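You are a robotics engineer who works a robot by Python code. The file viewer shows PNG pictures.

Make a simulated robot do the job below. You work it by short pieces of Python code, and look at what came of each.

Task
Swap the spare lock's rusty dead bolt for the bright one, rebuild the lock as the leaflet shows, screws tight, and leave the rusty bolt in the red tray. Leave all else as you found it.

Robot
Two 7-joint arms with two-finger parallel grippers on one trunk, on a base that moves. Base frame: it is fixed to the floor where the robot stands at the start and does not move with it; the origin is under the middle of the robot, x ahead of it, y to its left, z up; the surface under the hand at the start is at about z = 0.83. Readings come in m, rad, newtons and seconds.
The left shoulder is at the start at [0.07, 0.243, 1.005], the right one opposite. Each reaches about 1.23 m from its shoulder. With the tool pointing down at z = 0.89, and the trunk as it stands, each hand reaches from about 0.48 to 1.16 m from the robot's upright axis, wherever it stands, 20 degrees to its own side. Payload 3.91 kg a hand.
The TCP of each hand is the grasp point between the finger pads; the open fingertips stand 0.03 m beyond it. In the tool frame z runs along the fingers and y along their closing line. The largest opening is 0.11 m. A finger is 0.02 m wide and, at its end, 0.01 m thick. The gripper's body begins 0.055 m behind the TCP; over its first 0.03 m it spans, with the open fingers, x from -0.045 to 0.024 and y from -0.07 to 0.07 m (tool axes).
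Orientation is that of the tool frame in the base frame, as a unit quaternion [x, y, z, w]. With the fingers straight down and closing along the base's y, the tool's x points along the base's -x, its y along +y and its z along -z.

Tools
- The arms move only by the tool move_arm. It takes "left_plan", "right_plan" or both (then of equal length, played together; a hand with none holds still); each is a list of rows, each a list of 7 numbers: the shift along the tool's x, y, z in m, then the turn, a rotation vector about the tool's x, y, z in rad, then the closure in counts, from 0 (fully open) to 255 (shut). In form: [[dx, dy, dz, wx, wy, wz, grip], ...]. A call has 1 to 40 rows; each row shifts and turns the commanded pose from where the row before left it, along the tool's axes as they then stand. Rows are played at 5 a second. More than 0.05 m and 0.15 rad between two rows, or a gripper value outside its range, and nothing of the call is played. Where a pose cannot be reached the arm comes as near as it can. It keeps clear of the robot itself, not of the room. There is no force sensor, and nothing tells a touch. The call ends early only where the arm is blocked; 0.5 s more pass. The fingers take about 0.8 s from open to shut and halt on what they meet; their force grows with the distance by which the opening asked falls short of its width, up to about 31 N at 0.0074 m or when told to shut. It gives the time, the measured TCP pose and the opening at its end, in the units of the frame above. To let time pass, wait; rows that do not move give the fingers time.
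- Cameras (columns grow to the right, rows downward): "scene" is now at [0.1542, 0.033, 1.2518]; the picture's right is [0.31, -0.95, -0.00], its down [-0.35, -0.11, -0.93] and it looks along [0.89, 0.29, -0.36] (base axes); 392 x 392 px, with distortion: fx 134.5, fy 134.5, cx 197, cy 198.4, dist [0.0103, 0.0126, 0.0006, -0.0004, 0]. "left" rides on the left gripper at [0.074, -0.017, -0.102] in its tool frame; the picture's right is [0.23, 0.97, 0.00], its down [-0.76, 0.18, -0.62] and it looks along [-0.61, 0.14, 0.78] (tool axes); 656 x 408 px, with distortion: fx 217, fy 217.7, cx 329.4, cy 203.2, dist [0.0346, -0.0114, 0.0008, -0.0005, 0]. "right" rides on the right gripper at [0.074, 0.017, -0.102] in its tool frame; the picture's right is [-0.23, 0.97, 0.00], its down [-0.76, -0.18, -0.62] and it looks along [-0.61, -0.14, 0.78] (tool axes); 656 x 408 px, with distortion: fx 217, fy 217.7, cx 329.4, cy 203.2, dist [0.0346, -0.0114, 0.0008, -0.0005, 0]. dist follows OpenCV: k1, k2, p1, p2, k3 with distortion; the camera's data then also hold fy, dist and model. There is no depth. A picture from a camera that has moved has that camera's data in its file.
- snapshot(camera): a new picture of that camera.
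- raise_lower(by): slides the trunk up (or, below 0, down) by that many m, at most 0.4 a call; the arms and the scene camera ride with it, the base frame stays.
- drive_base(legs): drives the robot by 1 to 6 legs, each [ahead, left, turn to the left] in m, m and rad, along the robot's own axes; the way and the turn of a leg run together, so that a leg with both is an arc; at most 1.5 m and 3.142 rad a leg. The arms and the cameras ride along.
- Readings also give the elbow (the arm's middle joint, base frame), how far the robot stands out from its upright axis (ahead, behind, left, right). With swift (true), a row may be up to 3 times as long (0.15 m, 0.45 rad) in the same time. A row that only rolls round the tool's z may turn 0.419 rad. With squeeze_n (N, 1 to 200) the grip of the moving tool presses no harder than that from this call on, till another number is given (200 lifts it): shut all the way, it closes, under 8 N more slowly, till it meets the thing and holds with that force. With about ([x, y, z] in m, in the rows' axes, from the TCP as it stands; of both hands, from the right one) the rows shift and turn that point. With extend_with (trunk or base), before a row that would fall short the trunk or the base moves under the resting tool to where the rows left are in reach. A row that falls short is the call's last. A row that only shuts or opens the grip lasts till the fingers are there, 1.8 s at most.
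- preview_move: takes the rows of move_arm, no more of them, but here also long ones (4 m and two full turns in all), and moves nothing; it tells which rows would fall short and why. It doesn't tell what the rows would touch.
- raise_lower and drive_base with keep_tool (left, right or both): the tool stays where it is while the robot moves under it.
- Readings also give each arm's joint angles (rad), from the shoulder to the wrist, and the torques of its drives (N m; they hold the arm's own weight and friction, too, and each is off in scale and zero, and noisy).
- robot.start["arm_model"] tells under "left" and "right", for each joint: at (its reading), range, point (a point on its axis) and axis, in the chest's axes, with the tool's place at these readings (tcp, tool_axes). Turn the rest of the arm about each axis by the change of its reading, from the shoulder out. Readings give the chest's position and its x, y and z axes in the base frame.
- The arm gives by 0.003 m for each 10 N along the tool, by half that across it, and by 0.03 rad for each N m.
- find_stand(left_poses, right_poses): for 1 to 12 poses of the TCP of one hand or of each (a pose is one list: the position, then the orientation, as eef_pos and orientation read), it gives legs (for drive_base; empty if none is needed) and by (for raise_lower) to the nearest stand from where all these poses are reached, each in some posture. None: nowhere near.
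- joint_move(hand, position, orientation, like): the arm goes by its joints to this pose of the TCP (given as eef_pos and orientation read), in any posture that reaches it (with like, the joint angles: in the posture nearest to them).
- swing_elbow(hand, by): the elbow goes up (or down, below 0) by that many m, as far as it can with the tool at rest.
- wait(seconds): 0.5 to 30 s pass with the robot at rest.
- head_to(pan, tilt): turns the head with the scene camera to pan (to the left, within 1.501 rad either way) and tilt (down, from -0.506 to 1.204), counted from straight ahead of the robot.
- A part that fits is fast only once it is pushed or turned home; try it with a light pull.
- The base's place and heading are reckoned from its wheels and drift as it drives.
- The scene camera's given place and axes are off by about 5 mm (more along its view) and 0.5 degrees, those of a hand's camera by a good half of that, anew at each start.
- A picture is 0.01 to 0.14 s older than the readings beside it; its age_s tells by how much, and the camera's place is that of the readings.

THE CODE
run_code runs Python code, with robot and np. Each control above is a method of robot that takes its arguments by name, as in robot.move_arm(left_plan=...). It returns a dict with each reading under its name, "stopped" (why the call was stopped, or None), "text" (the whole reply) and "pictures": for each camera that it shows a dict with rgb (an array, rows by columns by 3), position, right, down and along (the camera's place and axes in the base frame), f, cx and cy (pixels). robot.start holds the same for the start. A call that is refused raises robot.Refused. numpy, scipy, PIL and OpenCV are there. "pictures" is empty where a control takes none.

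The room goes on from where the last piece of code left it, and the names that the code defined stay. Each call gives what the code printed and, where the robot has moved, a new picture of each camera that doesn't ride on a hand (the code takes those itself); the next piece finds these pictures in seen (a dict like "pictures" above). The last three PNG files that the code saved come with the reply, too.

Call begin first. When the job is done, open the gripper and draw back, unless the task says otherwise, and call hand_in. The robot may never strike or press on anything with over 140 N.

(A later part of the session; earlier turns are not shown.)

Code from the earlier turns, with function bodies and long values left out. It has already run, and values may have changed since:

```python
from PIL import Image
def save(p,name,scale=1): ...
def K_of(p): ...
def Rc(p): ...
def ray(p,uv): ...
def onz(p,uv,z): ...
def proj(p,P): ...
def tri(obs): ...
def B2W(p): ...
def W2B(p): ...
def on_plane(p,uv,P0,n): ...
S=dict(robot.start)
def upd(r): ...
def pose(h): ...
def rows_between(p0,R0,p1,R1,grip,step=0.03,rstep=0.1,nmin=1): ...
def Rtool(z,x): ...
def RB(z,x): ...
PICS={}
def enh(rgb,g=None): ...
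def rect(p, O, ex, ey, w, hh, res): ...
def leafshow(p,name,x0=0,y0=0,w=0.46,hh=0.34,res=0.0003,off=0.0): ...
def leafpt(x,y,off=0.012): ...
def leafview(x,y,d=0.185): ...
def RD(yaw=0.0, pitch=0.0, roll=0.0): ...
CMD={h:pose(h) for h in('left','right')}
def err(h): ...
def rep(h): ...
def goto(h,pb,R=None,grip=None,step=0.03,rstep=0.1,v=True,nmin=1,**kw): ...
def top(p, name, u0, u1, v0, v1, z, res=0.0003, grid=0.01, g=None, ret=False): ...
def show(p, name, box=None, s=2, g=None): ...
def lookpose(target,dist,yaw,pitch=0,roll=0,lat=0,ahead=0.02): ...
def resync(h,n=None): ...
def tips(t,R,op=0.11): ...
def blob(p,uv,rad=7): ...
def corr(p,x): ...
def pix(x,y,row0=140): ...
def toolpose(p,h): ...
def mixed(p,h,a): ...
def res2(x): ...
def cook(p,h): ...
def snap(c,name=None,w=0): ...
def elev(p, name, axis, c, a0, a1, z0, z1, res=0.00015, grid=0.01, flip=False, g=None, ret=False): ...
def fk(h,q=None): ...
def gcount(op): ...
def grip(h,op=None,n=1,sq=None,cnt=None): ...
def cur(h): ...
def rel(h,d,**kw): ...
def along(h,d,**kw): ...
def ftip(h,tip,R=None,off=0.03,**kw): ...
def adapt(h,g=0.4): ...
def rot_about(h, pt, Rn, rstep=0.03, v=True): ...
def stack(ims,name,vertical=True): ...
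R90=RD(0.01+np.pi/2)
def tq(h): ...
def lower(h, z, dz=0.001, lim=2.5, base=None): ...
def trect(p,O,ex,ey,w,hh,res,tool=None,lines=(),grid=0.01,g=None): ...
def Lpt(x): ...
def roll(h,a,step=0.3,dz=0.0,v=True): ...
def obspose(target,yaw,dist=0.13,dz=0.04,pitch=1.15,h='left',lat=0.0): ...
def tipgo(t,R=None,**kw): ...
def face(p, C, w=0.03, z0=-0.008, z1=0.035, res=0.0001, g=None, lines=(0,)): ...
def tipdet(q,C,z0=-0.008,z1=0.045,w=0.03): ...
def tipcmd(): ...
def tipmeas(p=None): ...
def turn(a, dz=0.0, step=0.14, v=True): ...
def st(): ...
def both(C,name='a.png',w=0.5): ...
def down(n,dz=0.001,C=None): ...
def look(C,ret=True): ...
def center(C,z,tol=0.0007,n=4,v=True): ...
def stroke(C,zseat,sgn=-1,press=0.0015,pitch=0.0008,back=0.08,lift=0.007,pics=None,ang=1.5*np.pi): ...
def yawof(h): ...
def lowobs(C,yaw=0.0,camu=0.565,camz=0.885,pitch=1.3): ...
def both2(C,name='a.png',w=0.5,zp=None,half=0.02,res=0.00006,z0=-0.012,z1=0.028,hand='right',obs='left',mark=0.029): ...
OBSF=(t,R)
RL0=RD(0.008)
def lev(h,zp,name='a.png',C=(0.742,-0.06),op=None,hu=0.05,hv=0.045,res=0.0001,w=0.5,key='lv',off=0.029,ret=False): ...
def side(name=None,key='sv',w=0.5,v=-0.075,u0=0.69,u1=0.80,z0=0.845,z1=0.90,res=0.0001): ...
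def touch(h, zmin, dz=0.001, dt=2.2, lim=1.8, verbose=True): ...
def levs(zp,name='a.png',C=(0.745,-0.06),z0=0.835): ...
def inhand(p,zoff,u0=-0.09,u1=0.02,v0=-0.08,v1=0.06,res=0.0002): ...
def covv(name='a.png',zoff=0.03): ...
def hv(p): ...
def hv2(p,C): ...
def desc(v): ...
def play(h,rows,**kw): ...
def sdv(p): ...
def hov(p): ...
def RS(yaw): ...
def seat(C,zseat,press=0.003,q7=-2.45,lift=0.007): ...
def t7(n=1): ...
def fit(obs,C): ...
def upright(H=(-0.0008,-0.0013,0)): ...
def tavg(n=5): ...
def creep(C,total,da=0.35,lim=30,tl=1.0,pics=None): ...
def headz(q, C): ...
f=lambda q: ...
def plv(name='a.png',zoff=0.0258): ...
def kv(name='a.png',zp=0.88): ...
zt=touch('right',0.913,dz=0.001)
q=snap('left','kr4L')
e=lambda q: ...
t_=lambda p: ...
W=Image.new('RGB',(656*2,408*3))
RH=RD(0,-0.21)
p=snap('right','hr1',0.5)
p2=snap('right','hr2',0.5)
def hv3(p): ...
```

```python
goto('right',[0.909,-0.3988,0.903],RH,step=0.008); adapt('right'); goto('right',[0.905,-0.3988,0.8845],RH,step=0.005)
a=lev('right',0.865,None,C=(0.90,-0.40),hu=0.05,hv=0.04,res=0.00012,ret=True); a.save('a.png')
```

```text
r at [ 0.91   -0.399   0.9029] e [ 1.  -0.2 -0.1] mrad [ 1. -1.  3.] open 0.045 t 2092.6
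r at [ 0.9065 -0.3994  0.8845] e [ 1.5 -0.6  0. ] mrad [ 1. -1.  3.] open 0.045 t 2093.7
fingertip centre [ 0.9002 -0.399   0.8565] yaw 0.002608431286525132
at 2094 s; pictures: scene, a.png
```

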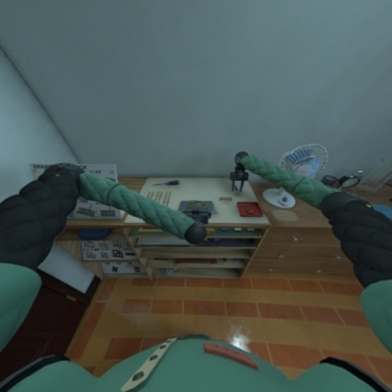

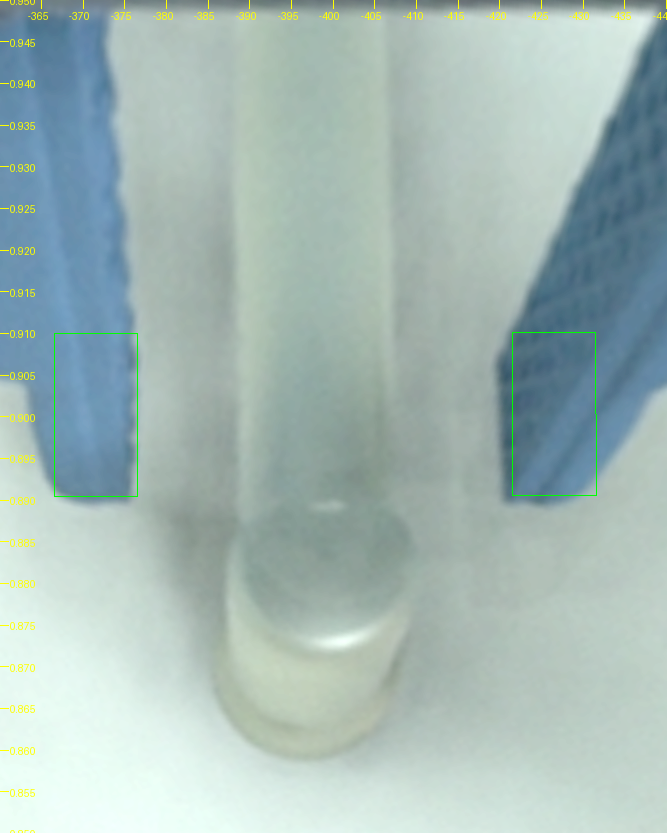

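```python
rel('right',[0,0.0009,0],v=False); grip('right',cnt=255,sq=200); rel('right',[0,0,0.006],step=0.002); rel('right',[0,0,0.09],step=0.012); print(S['right_opening'])
goto('right',[0.80,-0.20,0.975],RD(0.8),step=0.02,rstep=0.07); goto('right',[0.76,-0.14,0.965],RD(np.pi/2),step=0.02,rstep=0.07); adapt('right')
qs=snap('left','hs_L',0.5); ps=snap('right','hs_R')
goto('right',[0.7705,-0.1645,0.965],RD(0.01),step=0.02,rstep=0.07); adapt('right')
qf=snap('left','hf_L',0.5); pf=snap('right','hf_R')
a=trect(qs,[-0.10,0,0.0],[1,0,0],[0,0,1],0.15,0.065,0.00012,tool=ps['tool'],lines=[0.026],g=0.6)
b=trect(qf,[0.026,0.03,0.0],[0,-1,0],[0,0,1],0.06,0.065,0.00012,tool=pf['tool'],lines=[0],g=0.6)
stack([a,b],'a.png',False)
```

```text
r at [ 0.904  -0.3995  0.8848] e [-1.  -1.6  0.3] mrad [ 3. -1.  5.] open 0.0176 t 2095.7
r at [ 0.9056 -0.3981  0.8904] e [ 0.6 -0.2 -0.1] mrad [3. 1. 5.] open 0.0176 t 2096.6
r at [ 0.906  -0.3977  0.9824] e [1.  0.2 1.9] mrad [3. 1. 5.] open 0.0176 t 2098.6
0.0176
r at [ 0.7984 -0.1996  0.9763] e [-1.6  0.4  1.3] mrad [ 3. -3. -2.] open 0.0176 t 2101.6
r at [ 0.7602 -0.1386  0.9665] e [0.2 1.4 1.5] mrad [-2. -4. -6.] open 0.0176 t 2105.1
r at [ 0.7725 -0.1646  0.9661] e [ 2.  -0.1  1.1] mrad [-2.  0.  3.] open 0.0176 t 2110.6
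at 2111 s; pictures: scene, a.png
```

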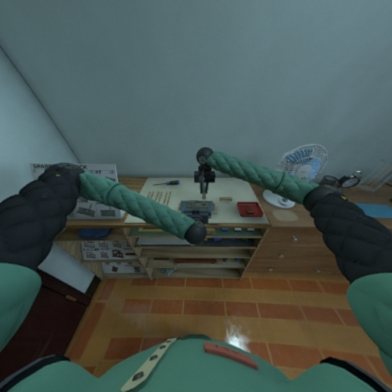

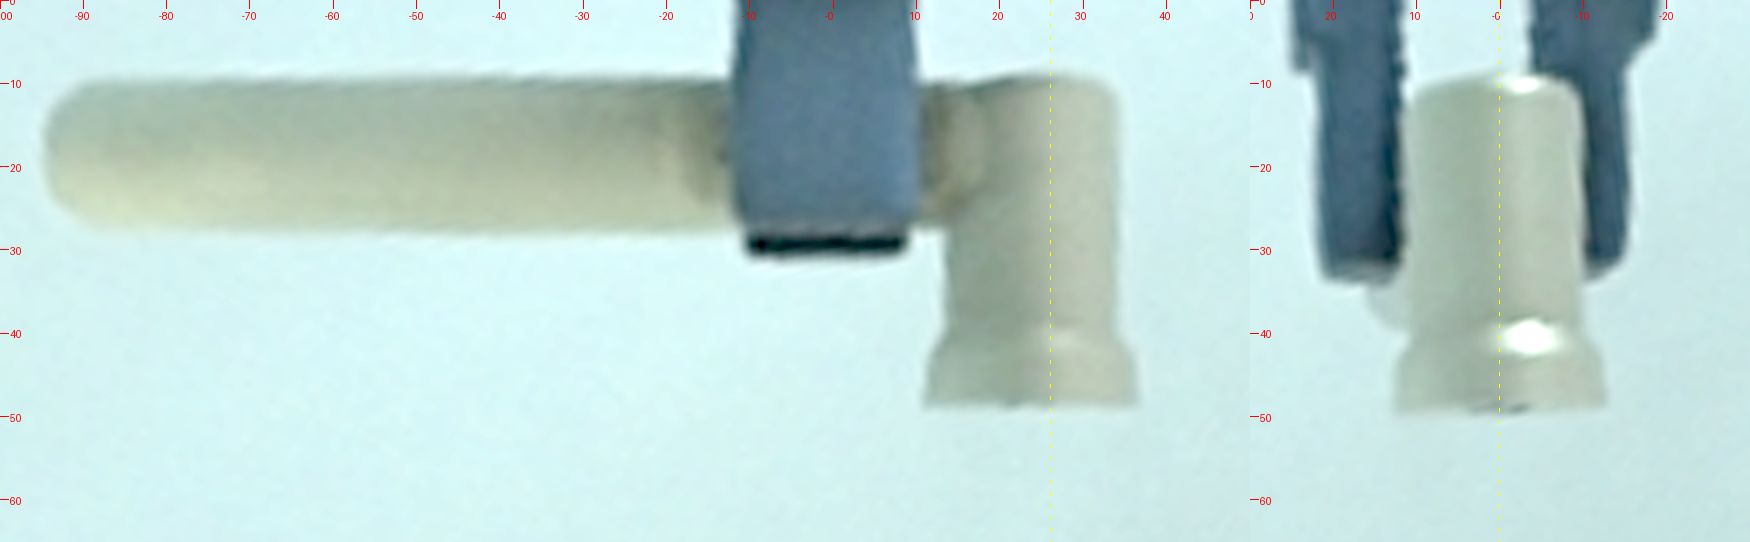

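```python
RH0=RD(0.01)
goto('right',[0.7667,-0.1646,0.956],RH0,step=0.005); adapt('right'); goto('right',[0.7667,-0.1646,0.9495],RH0,step=0.003)
def hvw(name='a.png',z0=0.86,zp=None):
    p=snap('right','hr3',0.5); q=snap('left','hr3L'); t=W2B(p['tool'][0]); hb=W2B(p['tool'][0]+p['tool'][1].apply([0.0242,0,0.0487])); print('tool',t,'hub bottom',hb,'yaw',yawof('right'))
    a=top(p,None,0.712,0.782,-0.195,-0.135,zp or hb[2],0.0001,0.005,g=0.6,ret=True); b=elev(q,None,'u',0.7425,-0.195,-0.135,z0,z0+0.07,0.0001,0.005,g=0.6,ret=True); stack([a,b],name,False)
hvw()
```

```text
r at [ 0.7668 -0.164   0.9581] e [0.1 0.6 2.1] mrad [-2.  0.  5.] open 0.0176 t 2112.0
r at [ 0.7662 -0.1659  0.9486] e [-0.5 -1.3 -0.9] mrad [-2.  2.  5.] open 0.0176 t 2112.9
tool [ 0.7667 -0.1662  0.9494] hub bottom [ 0.7424 -0.1665  0.9007] yaw 0.010000000000000038
at 2113 s; pictures: scene, a.png
```

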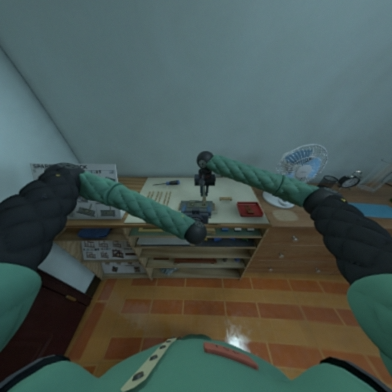

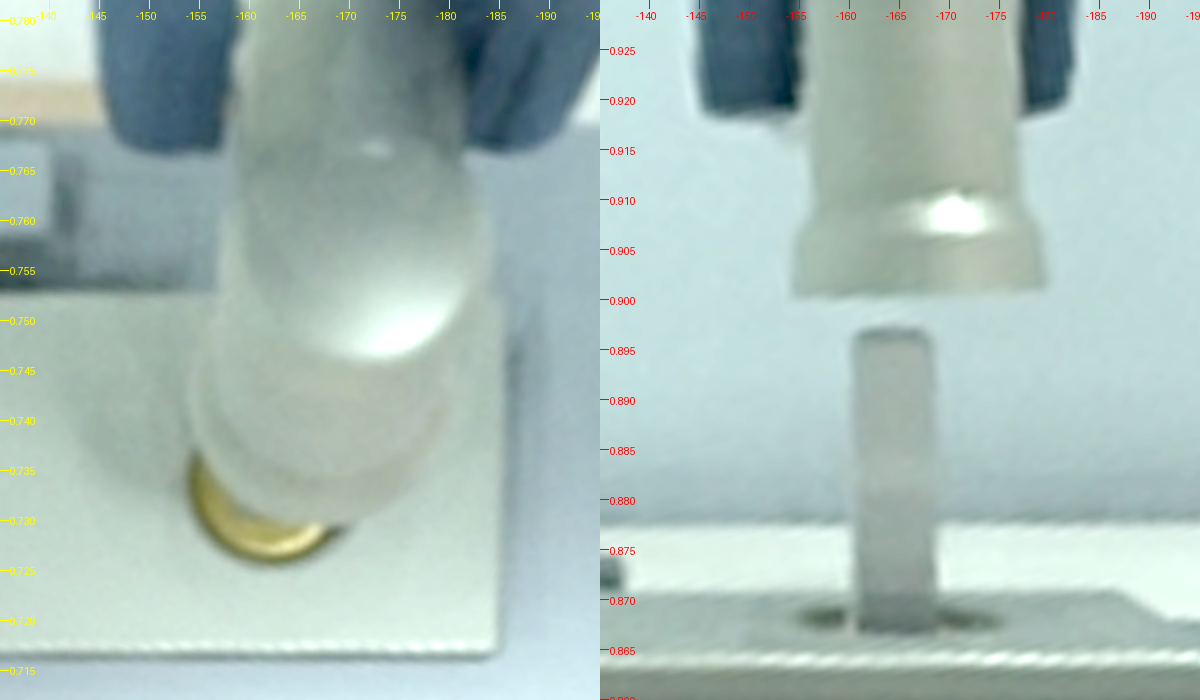

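```python
hb=cur('right')+W2B(CMD['right'][1].apply([0.0242,0,0.0487]))
rot_about('right',hb,RD(0.008,0,0.022),v=False); rel('right',[0,0.0019,-0.002],step=0.002); hvw()
```

```text
r at [ 0.7663 -0.1659  0.9474] e [-0.4 -2.1 -0.1] mrad [ 4. -4.  1.] open 0.0176 t 2114.4
tool [ 0.7663 -0.1651  0.9475] hub bottom [ 0.7424 -0.1641  0.8987] yaw 0.008000000000000113
at 2115 s; pictures: scene, a.png
```

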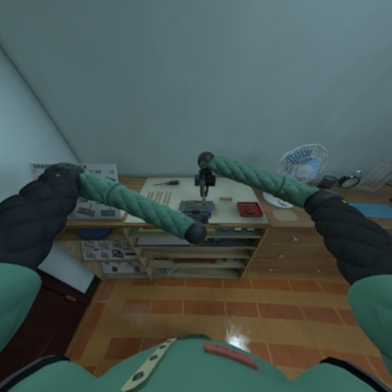

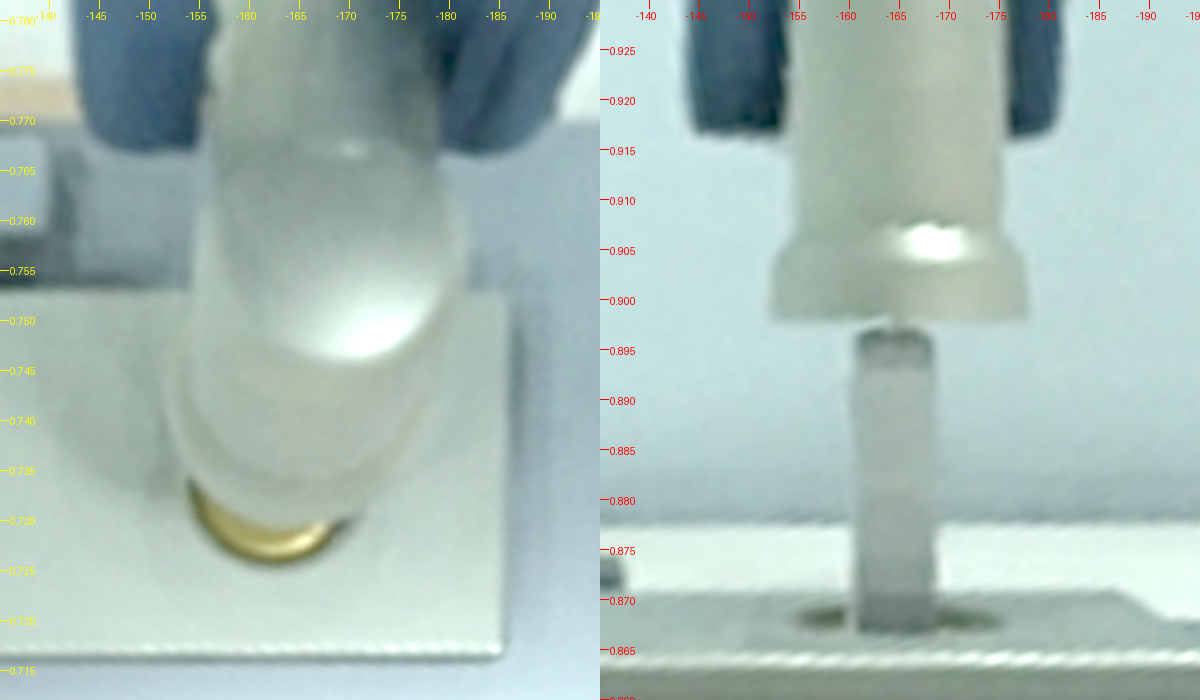

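```python
rel('right',[0,0.0005,0],v=False); zt=touch('right',0.939,dz=0.001); print(zt); hvw()
```

```text
cmd 0.9465 meas 0.9458  dT 0.5 1.3 de -0.3
  cmd 0.9455 meas 0.9462  dT 1.6 0.0 de 1.1
  cmd 0.9445 meas 0.9445  dT 0.2 -1.2 de 0.5
  cmd 0.9435 meas 0.9435  dT -1.1 -1.9 de 0.1
  cmd 0.9425 meas 0.9422  dT -0.6 -1.5 de -0.2
  cmd 0.9415 meas 0.9410  dT -0.6 -0.9 de -0.4
  cmd 0.9405 meas 0.9402  dT 0.4 -0.4 de -0.2
  cmd 0.9395 meas 0.9398  dT 0.3 -1.7 de 0.5
  cmd 0.9390 meas 0.9398  dT -0.4 0.3 de 1.0
None
tool [ 0.7657 -0.1636  0.9395] hub bottom [ 0.7417 -0.1625  0.8907] yaw 0.008000000000000113
at 2120 s; pictures: scene, a.png
```

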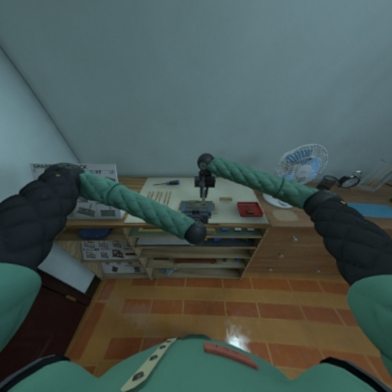

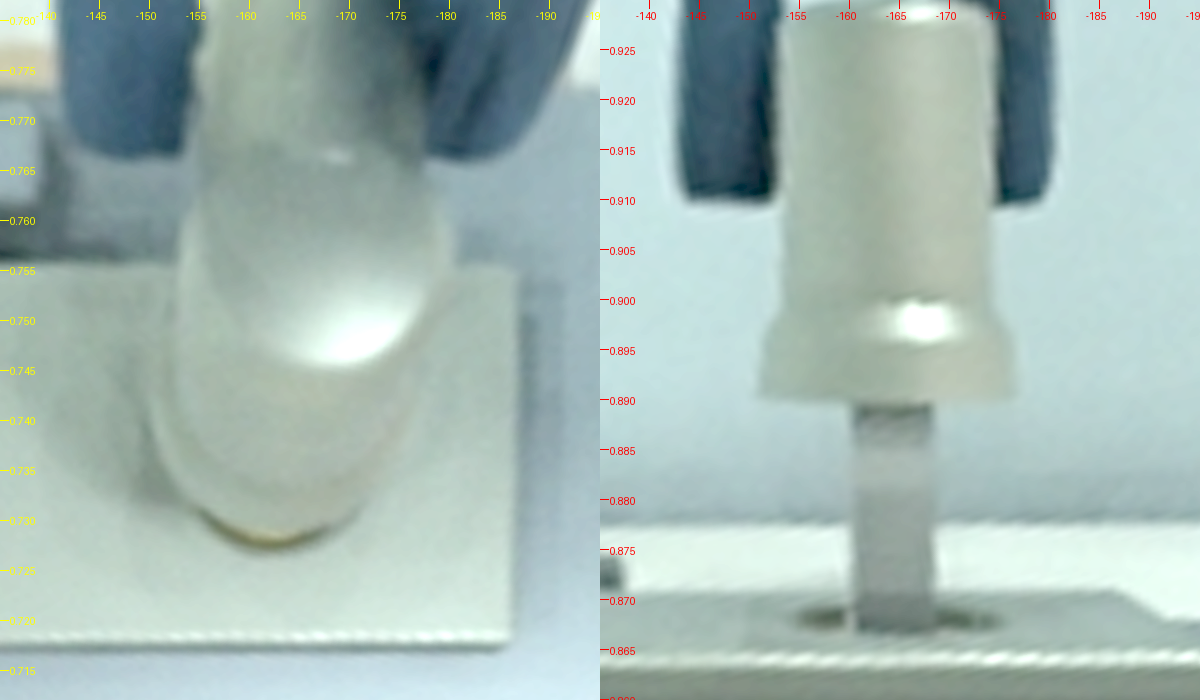

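```python
rel('right',[0.0003,-0.0006,0],v=False); zt=touch('right',0.912,dz=0.0015); print(zt); hvw()
```

```text
cmd 0.9375 meas 0.9371  dT -1.2 -0.8 de 0.4
  cmd 0.9360 meas 0.9357  dT -0.9 0.4 de 0.5
  cmd 0.9345 meas 0.9348  dT -2.4 0.5 de 0.9
  cmd 0.9330 meas 0.9341  dT -0.2 0.5 de 1.6
  cmd 0.9315 meas 0.9315  dT -1.3 -0.0 de 0.3
  cmd 0.9300 meas 0.9307  dT -1.2 -0.9 de 0.7
  cmd 0.9285 meas 0.9294  dT -0.4 -0.2 de 0.9
  cmd 0.9270 meas 0.9272  dT -0.7 1.2 de 0.1
  cmd 0.9255 meas 0.9256  dT -0.0 -0.9 de -0.1
  cmd 0.9240 meas 0.9253  dT -1.8 2.1 de 1.1
  cmd 0.9225 meas 0.9223  dT 0.6 -0.5 de -0.4
  cmd 0.9210 meas 0.9221  dT -1.5 -1.8 de 0.8
  cmd 0.9195 meas 0.9192  dT -0.4 -0.6 de -0.5
  cmd 0.9180 meas 0.9183  dT 0.7 0.7 de -0.0
  cmd 0.9165 meas 0.9175  dT -0.6 -1.3 de 0.7
  cmd 0.9150 meas 0.9174  dT 1.2 1.2 de 2.1
  cmd 0.9135 meas 0.9182  dT 3.7 3.9 de 4.4
0.9154876953125008
tool [ 0.7666 -0.1643  0.9185] hub bottom [ 0.7426 -0.1632  0.8697] yaw 0.008000000000000113
at 2130 s; pictures: scene, a.png
```

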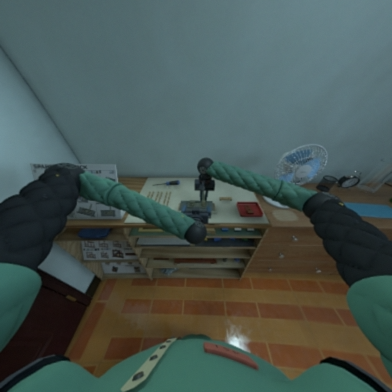

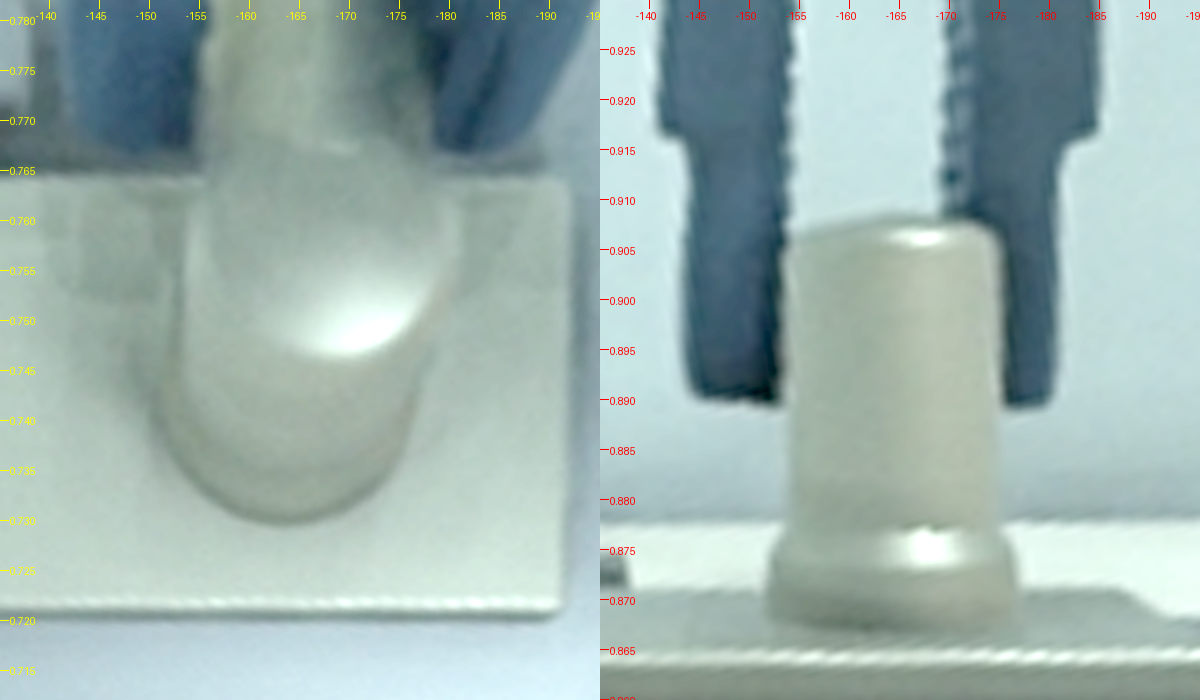

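```python
rel('right',[0,0,0.003]); grip('right',0.045); rel('right',[0,0,0.03],step=0.005); rel('right',[0,0,0.03])
p=snap('right','fin_R',1.0); q=snap('left','fin_L')
e=lambda q: elev(q,None,'u',0.742,-0.20,-0.06,0.85,0.92,0.00016,0.01,g=0.6,ret=True)
stack([e(PICS['h0L']),e(q)],'a.png',True); show(p,'b.png')
for k in ('lock0','t0','f0','s0','cL0'):
    pp=PICS[k]; print(k,pp['hand'],W2B(pp['tool'][0]),W2B(pp['tool'][1].apply([0,0,1])),W2B(pp['tool'][1].apply([1,0,0])))
```

```text
r at [ 0.7667 -0.1644  0.9183] e [-0.3 -0.5  1.8] mrad [ 4. -4. -3.] open 0.0177 t 2130.4
r at [ 0.768  -0.1643  0.917 ] e [ 1.  -0.4  0.5] mrad [ 4. -2. -3.] open 0.0444 t 2131.0
r at [ 0.7663 -0.1646  0.9466] e [-0.7 -0.7  0.1] mrad [ 4. -2. -3.] open 0.0444 t 2132.6
r at [ 0.766  -0.1633  0.9756] e [-1.   0.7 -0.9] mrad [ 2. -4. -1.] open 0.0444 t 2133.3
lock0 left [ 0.7589 -0.0987  1.0598] [ 0.0062  0.0034 -1.    ] [-1.      0.0015 -0.0062]
t0 right [ 0.7553 -0.1287  0.9609] [ 0.003 -0.002 -1.   ] [-1.      0.0046 -0.003 ]
f0 right [ 0.6387 -0.1292  0.9512] [ 0.913   0.0019 -0.408 ] [-0.408  -0.0017 -0.913 ]
s0 right [ 0.7999 -0.2431  0.9405] [-0.003   0.868  -0.4966] [-0.0014 -0.4966 -0.868 ]
cL0 left [ 0.7593 -0.1303  1.0005] [ 0.0041  0.0014 -1.    ] [-1.      0.0002 -0.0041]
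at 2134 s; pictures: scene, a.png, b.png
```

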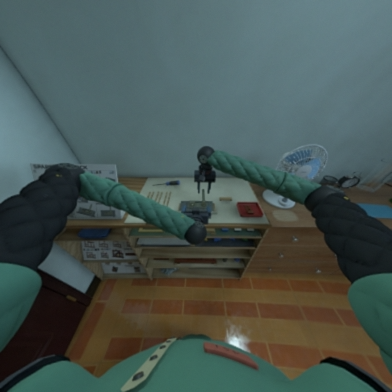

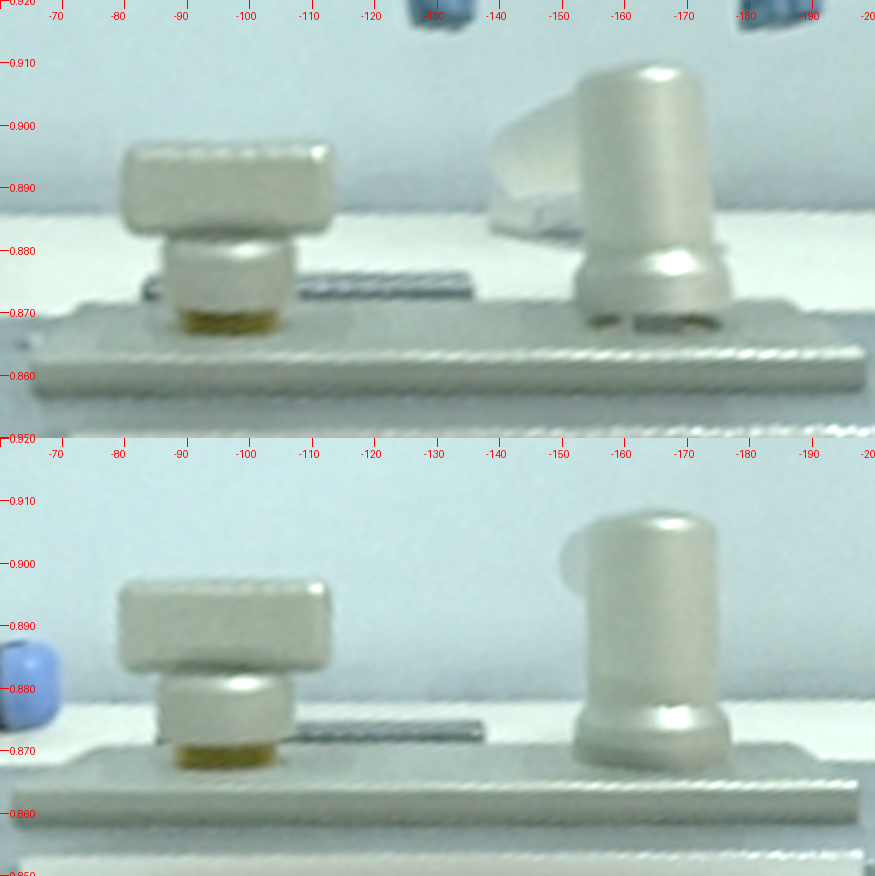

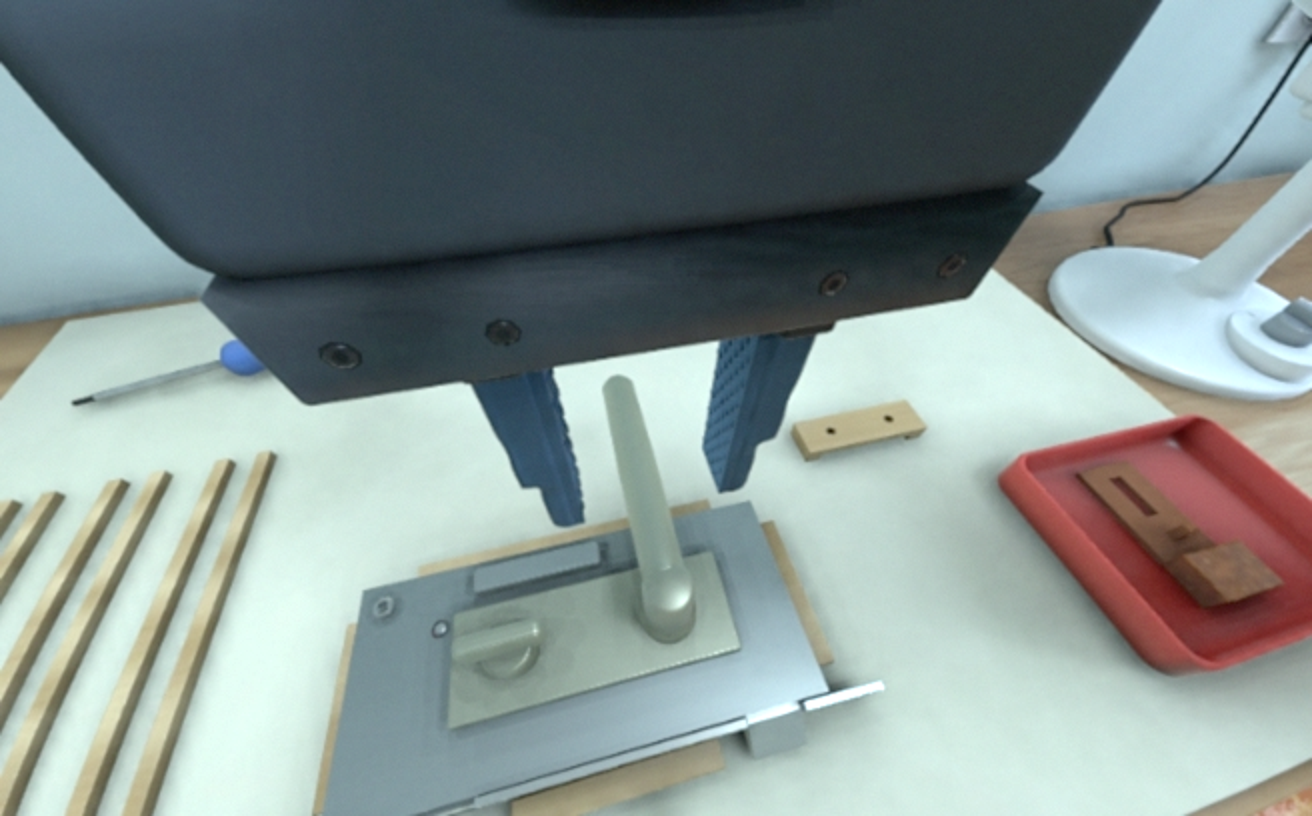

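```python
rel('right',[0,0,0.08]); goto('right',[0.74,-0.40,1.10],RD(0),grip=0)
goto('left',[0.635,-0.1246,1.0],OBSF[1]); goto('left',[0.68,-0.11,1.06],RD(0,0.4)); goto('left',[0.7589,-0.0987,1.06],RD(0)); adapt('left'); print(fk('left')[3:6].round(3),S['left_joint angles'])
p=snap('left','lock_end',1.0)
a=top(PICS['lock0'],None,0.66,1.06,-0.50,0.26,0.85,0.0005,0.05,g=0.7,ret=True); b=top(p,None,0.66,1.06,-0.50,0.26,0.85,0.0005,0.05,g=0.7,ret=True); stack([a,b],'a.png',True)
a=top(PICS['lock0'],None,0.67,0.88,-0.25,0.0,0.88,0.0003,0.02,g=0.7,ret=True); b=top(p,None,0.67,0.88,-0.25,0.0,0.88,0.0003,0.02,g=0.7,ret=True); stack([a,b],'b.png',False)
```

```text
r at [ 0.7654 -0.1644  1.0557] e [-1.6 -0.5 -0.8] mrad [ 6. -2. -1.] open 0.0444 t 2135.4
r at [ 0.7391 -0.4004  1.0997] e [-0.9 -0.4 -0.3] mrad [ 3. -5. -1.] open 0.1099 t 2138.4
l at [ 0.6362 -0.1228  0.9981] e [ 1.2  1.8 -1.9] mrad [-0.  3. -3.] open 0.11 t 2139.4
l at [ 0.6818 -0.1106  1.061 ] e [ 1.8 -0.6  1. ] mrad [ 1. -2. -0.] open 0.11 t 2141.5
l at [ 0.7605 -0.1002  1.0598] e [ 1.6 -1.5 -0.2] mrad [ 1.  8. -3.] open 0.11 t 2142.8
[[ 0.55   0.357  1.236]
 [ 0.638  0.219  1.245]
 [ 0.752 -0.101  1.259]] [1.635, 0.538, -1.546, 1.77, 1.632, -1.613, 1.225]
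at 2144 s; pictures: scene, a.png, b.png
```

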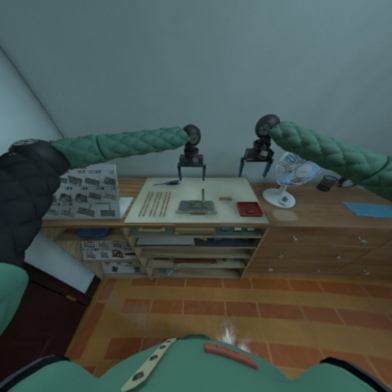

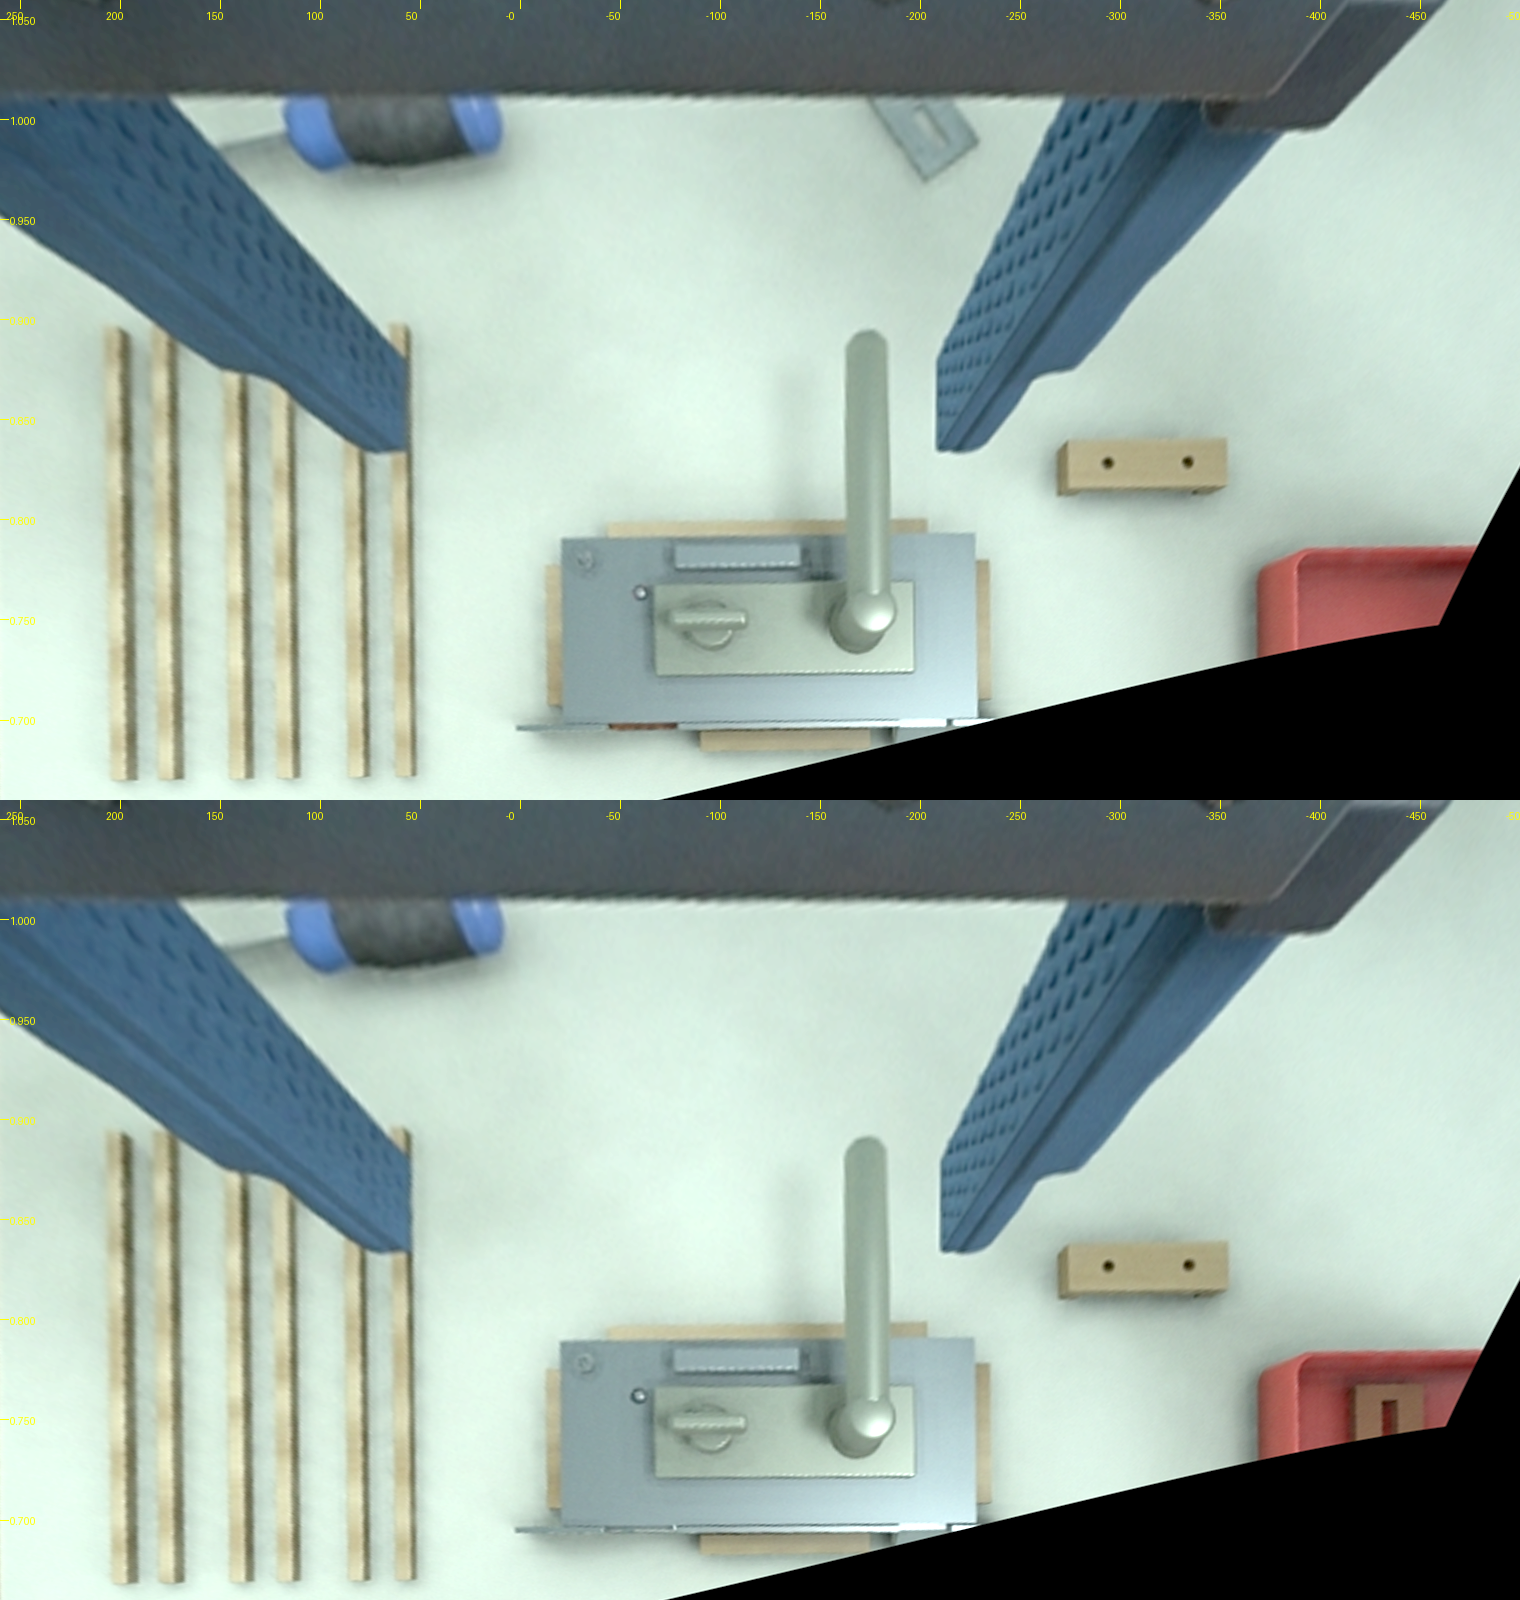

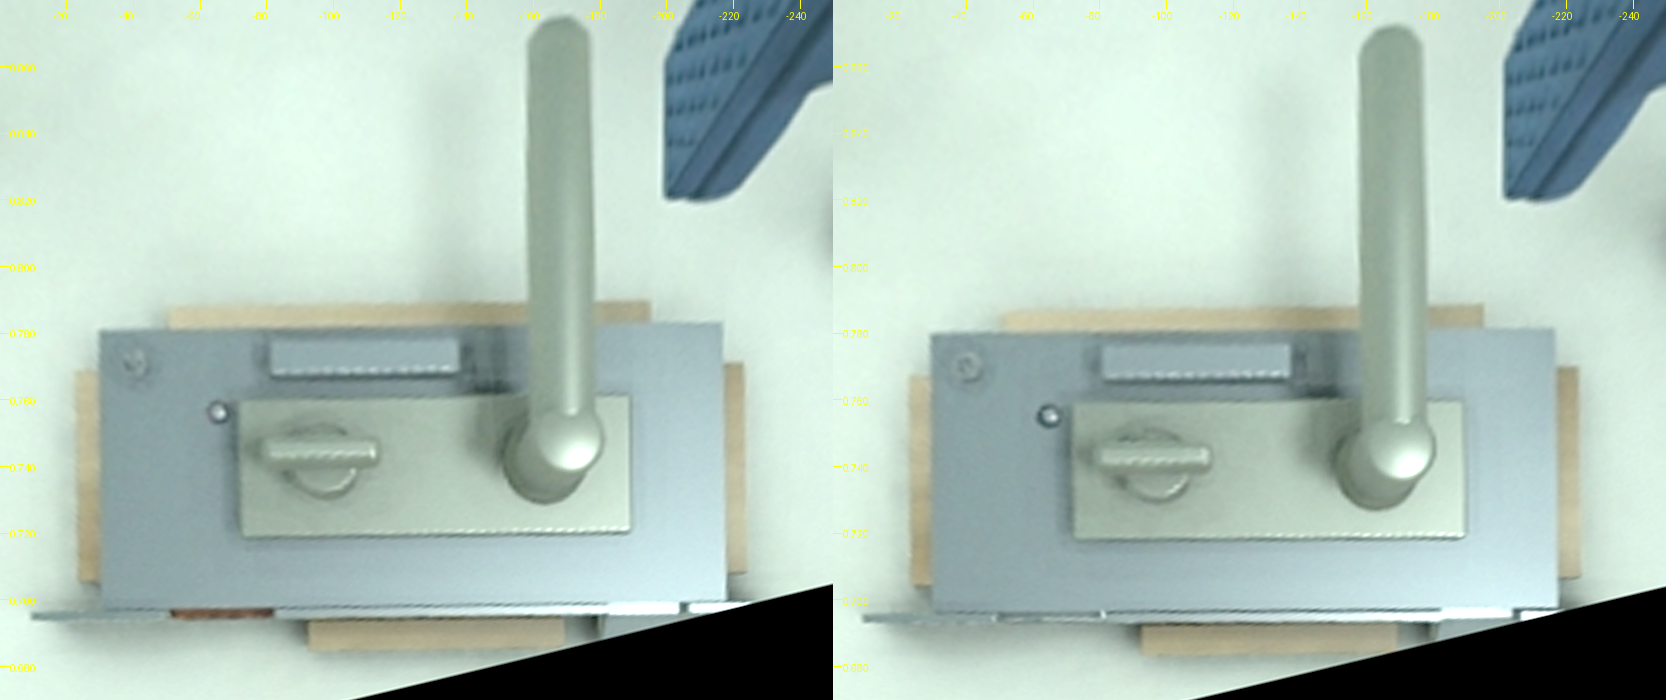

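```python
goto('left',[0.66,-0.12,1.03],RL0); goto('left',[0.625,-0.1246,0.98],OBSF[1]); goto('left',[0.635,-0.1246,0.936],OBSF[1]); adapt('left'); print(fk('left')[3:6].round(3))
goto('right',[0.745,-0.20,1.03],R90,grip=gcount(0.022)); goto('right',[0.7422,-0.0962,0.98],R90); goto('right',[0.7422,-0.0962,0.94],R90,step=0.01); adapt('right'); goto('right',[0.7422,-0.0962,0.9215],R90,step=0.005)
kv('a.png',zp=0.893)
```

```text
l at [ 0.6625 -0.1174  1.03  ] e [2.5 2.6 0. ] mrad [ 2. -0. -5.] open 0.11 t 2144.9
l at [ 0.6266 -0.1238  0.9792] e [ 1.6  0.8 -0.8] mrad [ 1. -3.  3.] open 0.11 t 2148.1
l at [ 0.6387 -0.1229  0.9355] e [ 3.7  1.7 -0.5] mrad [ 3. -5. -0.] open 0.11 t 2149.0
[[ 0.561  0.329  1.173]
 [ 0.548  0.178  1.109]
 [ 0.449 -0.128  1.   ]]
r at [ 0.7454 -0.1997  1.0306] e [0.4 0.3 0.6] mrad [4. 1. 1.] open 0.022 t 2152.8
r at [ 0.7431 -0.0984  0.9795] e [ 0.9 -2.2 -0.5] mrad [2. 1. 1.] open 0.022 t 2154.6
r at [ 0.7433 -0.0958  0.9413] e [1.1 0.4 1.3] mrad [2. 1. 1.] open 0.022 t 2155.8
r at [ 0.7419 -0.0958  0.9218] e [-0.3  0.4  0.3] mrad [2. 1. 1.] open 0.022 t 2156.9
tool [ 0.7415 -0.0956  0.9212] yaw 1.5807963267948963
at 2157 s; pictures: scene, a.png
```

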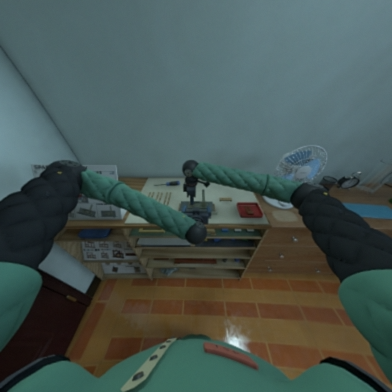

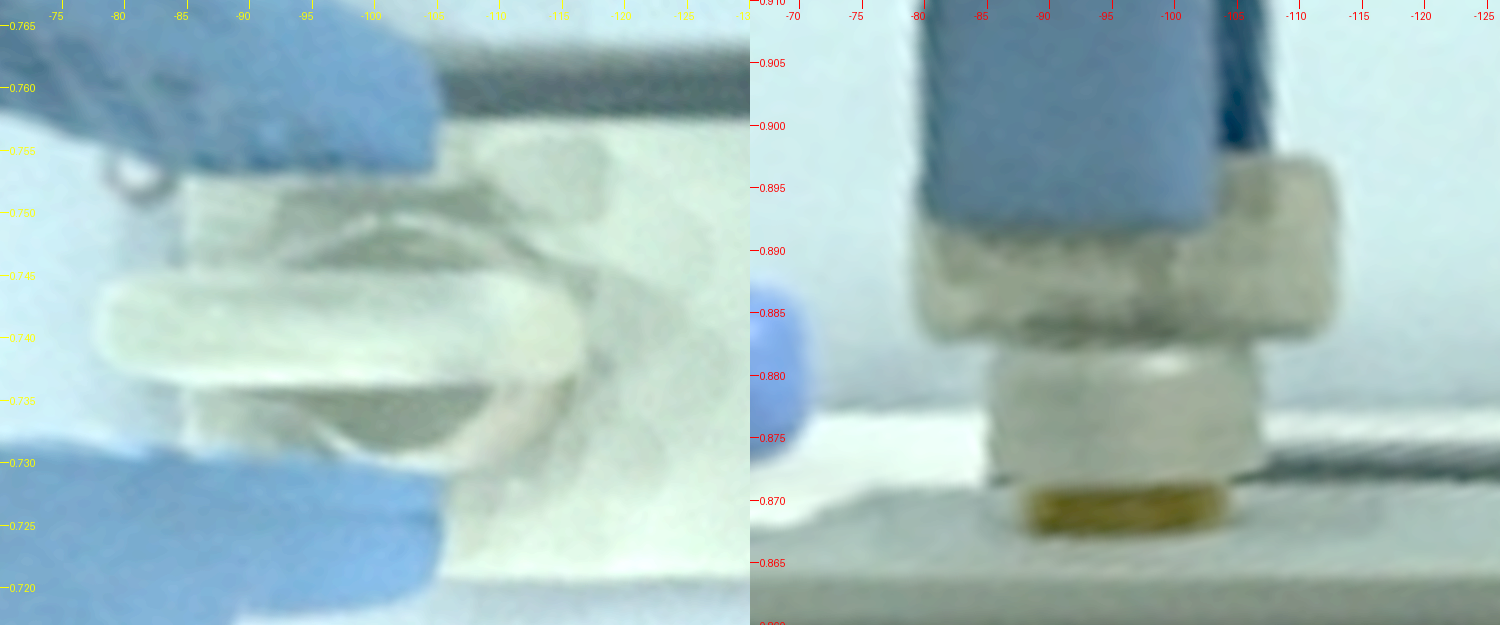

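```python
rel('right',[-0.001,-0.0004,-0.003]); grip('right',cnt=255,sq=1.5,n=3)
q0=snap('left','pull0',1.0); print(S['right_opening'])
rel('right',[0,0,0.003],step=0.001); q1=snap('left','pull1',0.5)
e=lambda q: elev(q,None,'u',0.742,-0.126,-0.066,0.86,0.91,0.00009,0.005,g=0.6,ret=True)
stack([e(q0),e(q1)],'a.png',False)
```

```text
r at [ 0.7413 -0.094   0.9181] e [ 0.1  2.6 -0.4] mrad [2. 1. 1.] open 0.022 t 2157.9
r at [ 0.741  -0.0944  0.9182] e [-0.2  2.2 -0.3] mrad [ 2. -3. -2.] open 0.0071 t 2160.4
0.0071
r at [ 0.7415 -0.0968  0.9195] e [ 0.3 -0.2 -2. ] mrad [ 2. -3. -2.] open 0.0071 t 2162.4
at 2163 s; pictures: scene, a.png
```

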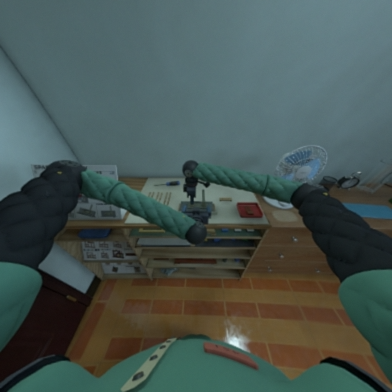

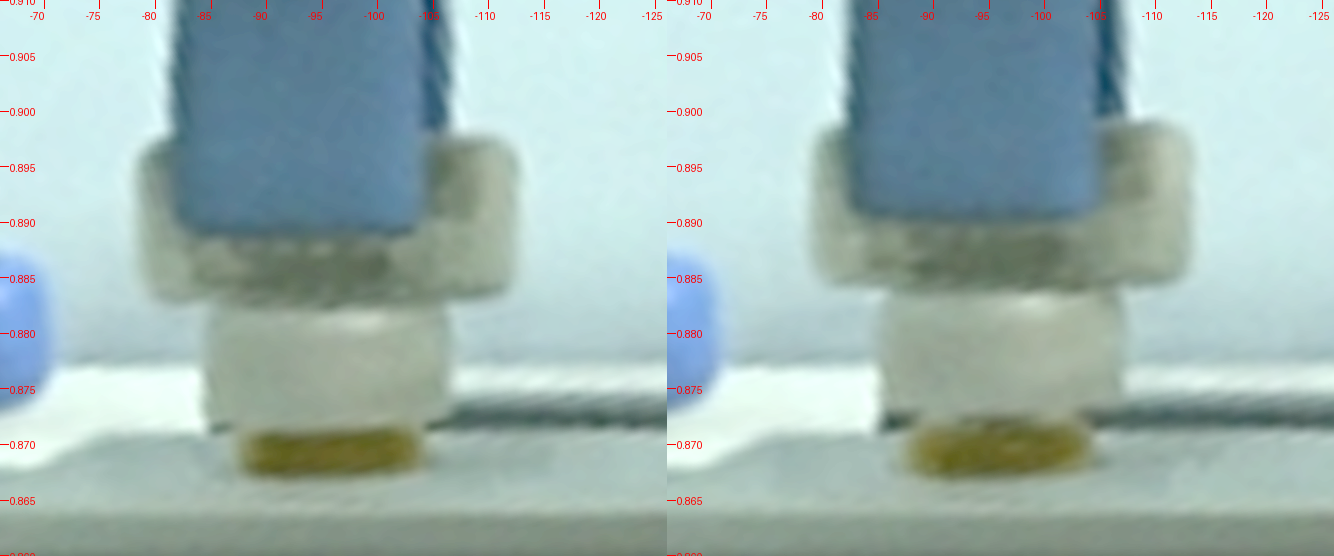

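```python
rel('right',[0,0,-0.0055],step=0.001); qa=snap('left','pull2',0.5)
grip('right',0.022,sq=200); rel('right',[0,0,0.022],step=0.005); adapt('right'); grip('right',cnt=255)
goto('right',[0.7412,-0.0962,0.931],R90,step=0.003)
zt=touch('right',0.922,dz=0.001); print(zt)
qb=snap('left','pull3',0.5)
stack([e(qa),e(qb)],'a.png',False)
```

```text
r at [ 0.7408 -0.0966  0.9176] e [-0.4 -0.   1.6] mrad [ 2. -3. -2.] open 0.0071 t 2164.2
r at [ 0.7403 -0.096   0.9152] e [-0.9  0.6 -0.8] mrad [ 1. -2.  1.] open 0.022 t 2165.5
r at [ 0.7408 -0.0971  0.9392] e [-0.4 -0.5  1.2] mrad [ 1. -2.  1.] open 0.022 t 2166.8
r at [ 0.7409 -0.097   0.9387] e [-0.1 -0.2  0.2] mrad [ 1. -1.  1.] open 0.0 t 2167.6
r at [ 0.7417 -0.0962  0.9315] e [0.5 0.  0.5] mrad [ 1. -2.  1.] open 0.0 t 2168.7
  cmd 0.9300 meas 0.9310  dT -1.1 1.9 de 0.5
  cmd 0.9290 meas 0.9283  dT -1.2 0.6 de -1.2
  cmd 0.9280 meas 0.9287  dT 1.3 -0.4 de -0.1
  cmd 0.9270 meas 0.9277  dT 2.8 0.3 de 0.4
  cmd 0.9260 meas 0.9278  dT 6.0 1.7 de 1.4
0.9277828125
at 2172 s; pictures: scene, a.png
```

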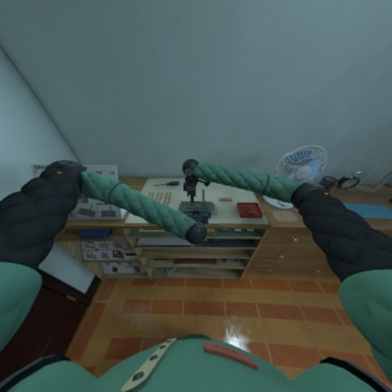

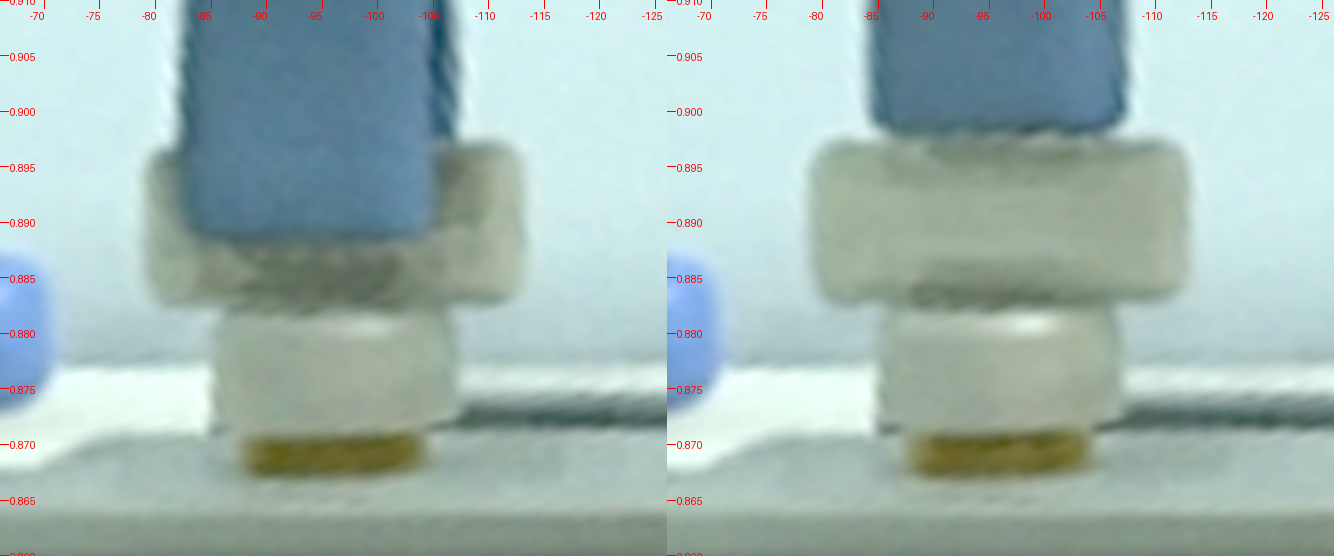

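```python
T0=tq('right')
for i in range(3):
    rel('right',[0,0,-0.002],step=0.001,v=False); print(cur('right')[2],W2B(pose('right')[0])[2],tq('right')[[0,2]])
qa=snap('left','push1',1.0)
rel('right',[0,0,0.008],step=0.002); rel('right',[0,0,0.02],step=0.005); grip('right',0.03)
qb=snap('left','push2',0.5); p=snap('right','push2R')
stack([e(PICS['h0L']),e(qa),e(qb)],'a.png',False); stack([t_(PICS['k0']),t_(p)],'b.png',False)
```

```text
0.924 0.9278 [41.8  16.69]
0.922 0.9278 [38.34 15.43]
0.92 0.9277 [36.41 11.6 ]
r at [ 0.7414 -0.0933  0.9281] e [0.2 2.9 0.1] mrad [-0.  0.  1.] open 0.0 t 2175.6
r at [ 0.7417 -0.0957  0.9482] e [0.5 0.5 0.2] mrad [-2. -1.  1.] open 0.0 t 2176.7
r at [ 0.7419 -0.0956  0.9477] e [ 0.7  0.6 -0.3] mrad [-2. -1. -2.] open 0.0301 t 2177.5
at 2178 s; pictures: scene, b.png
```

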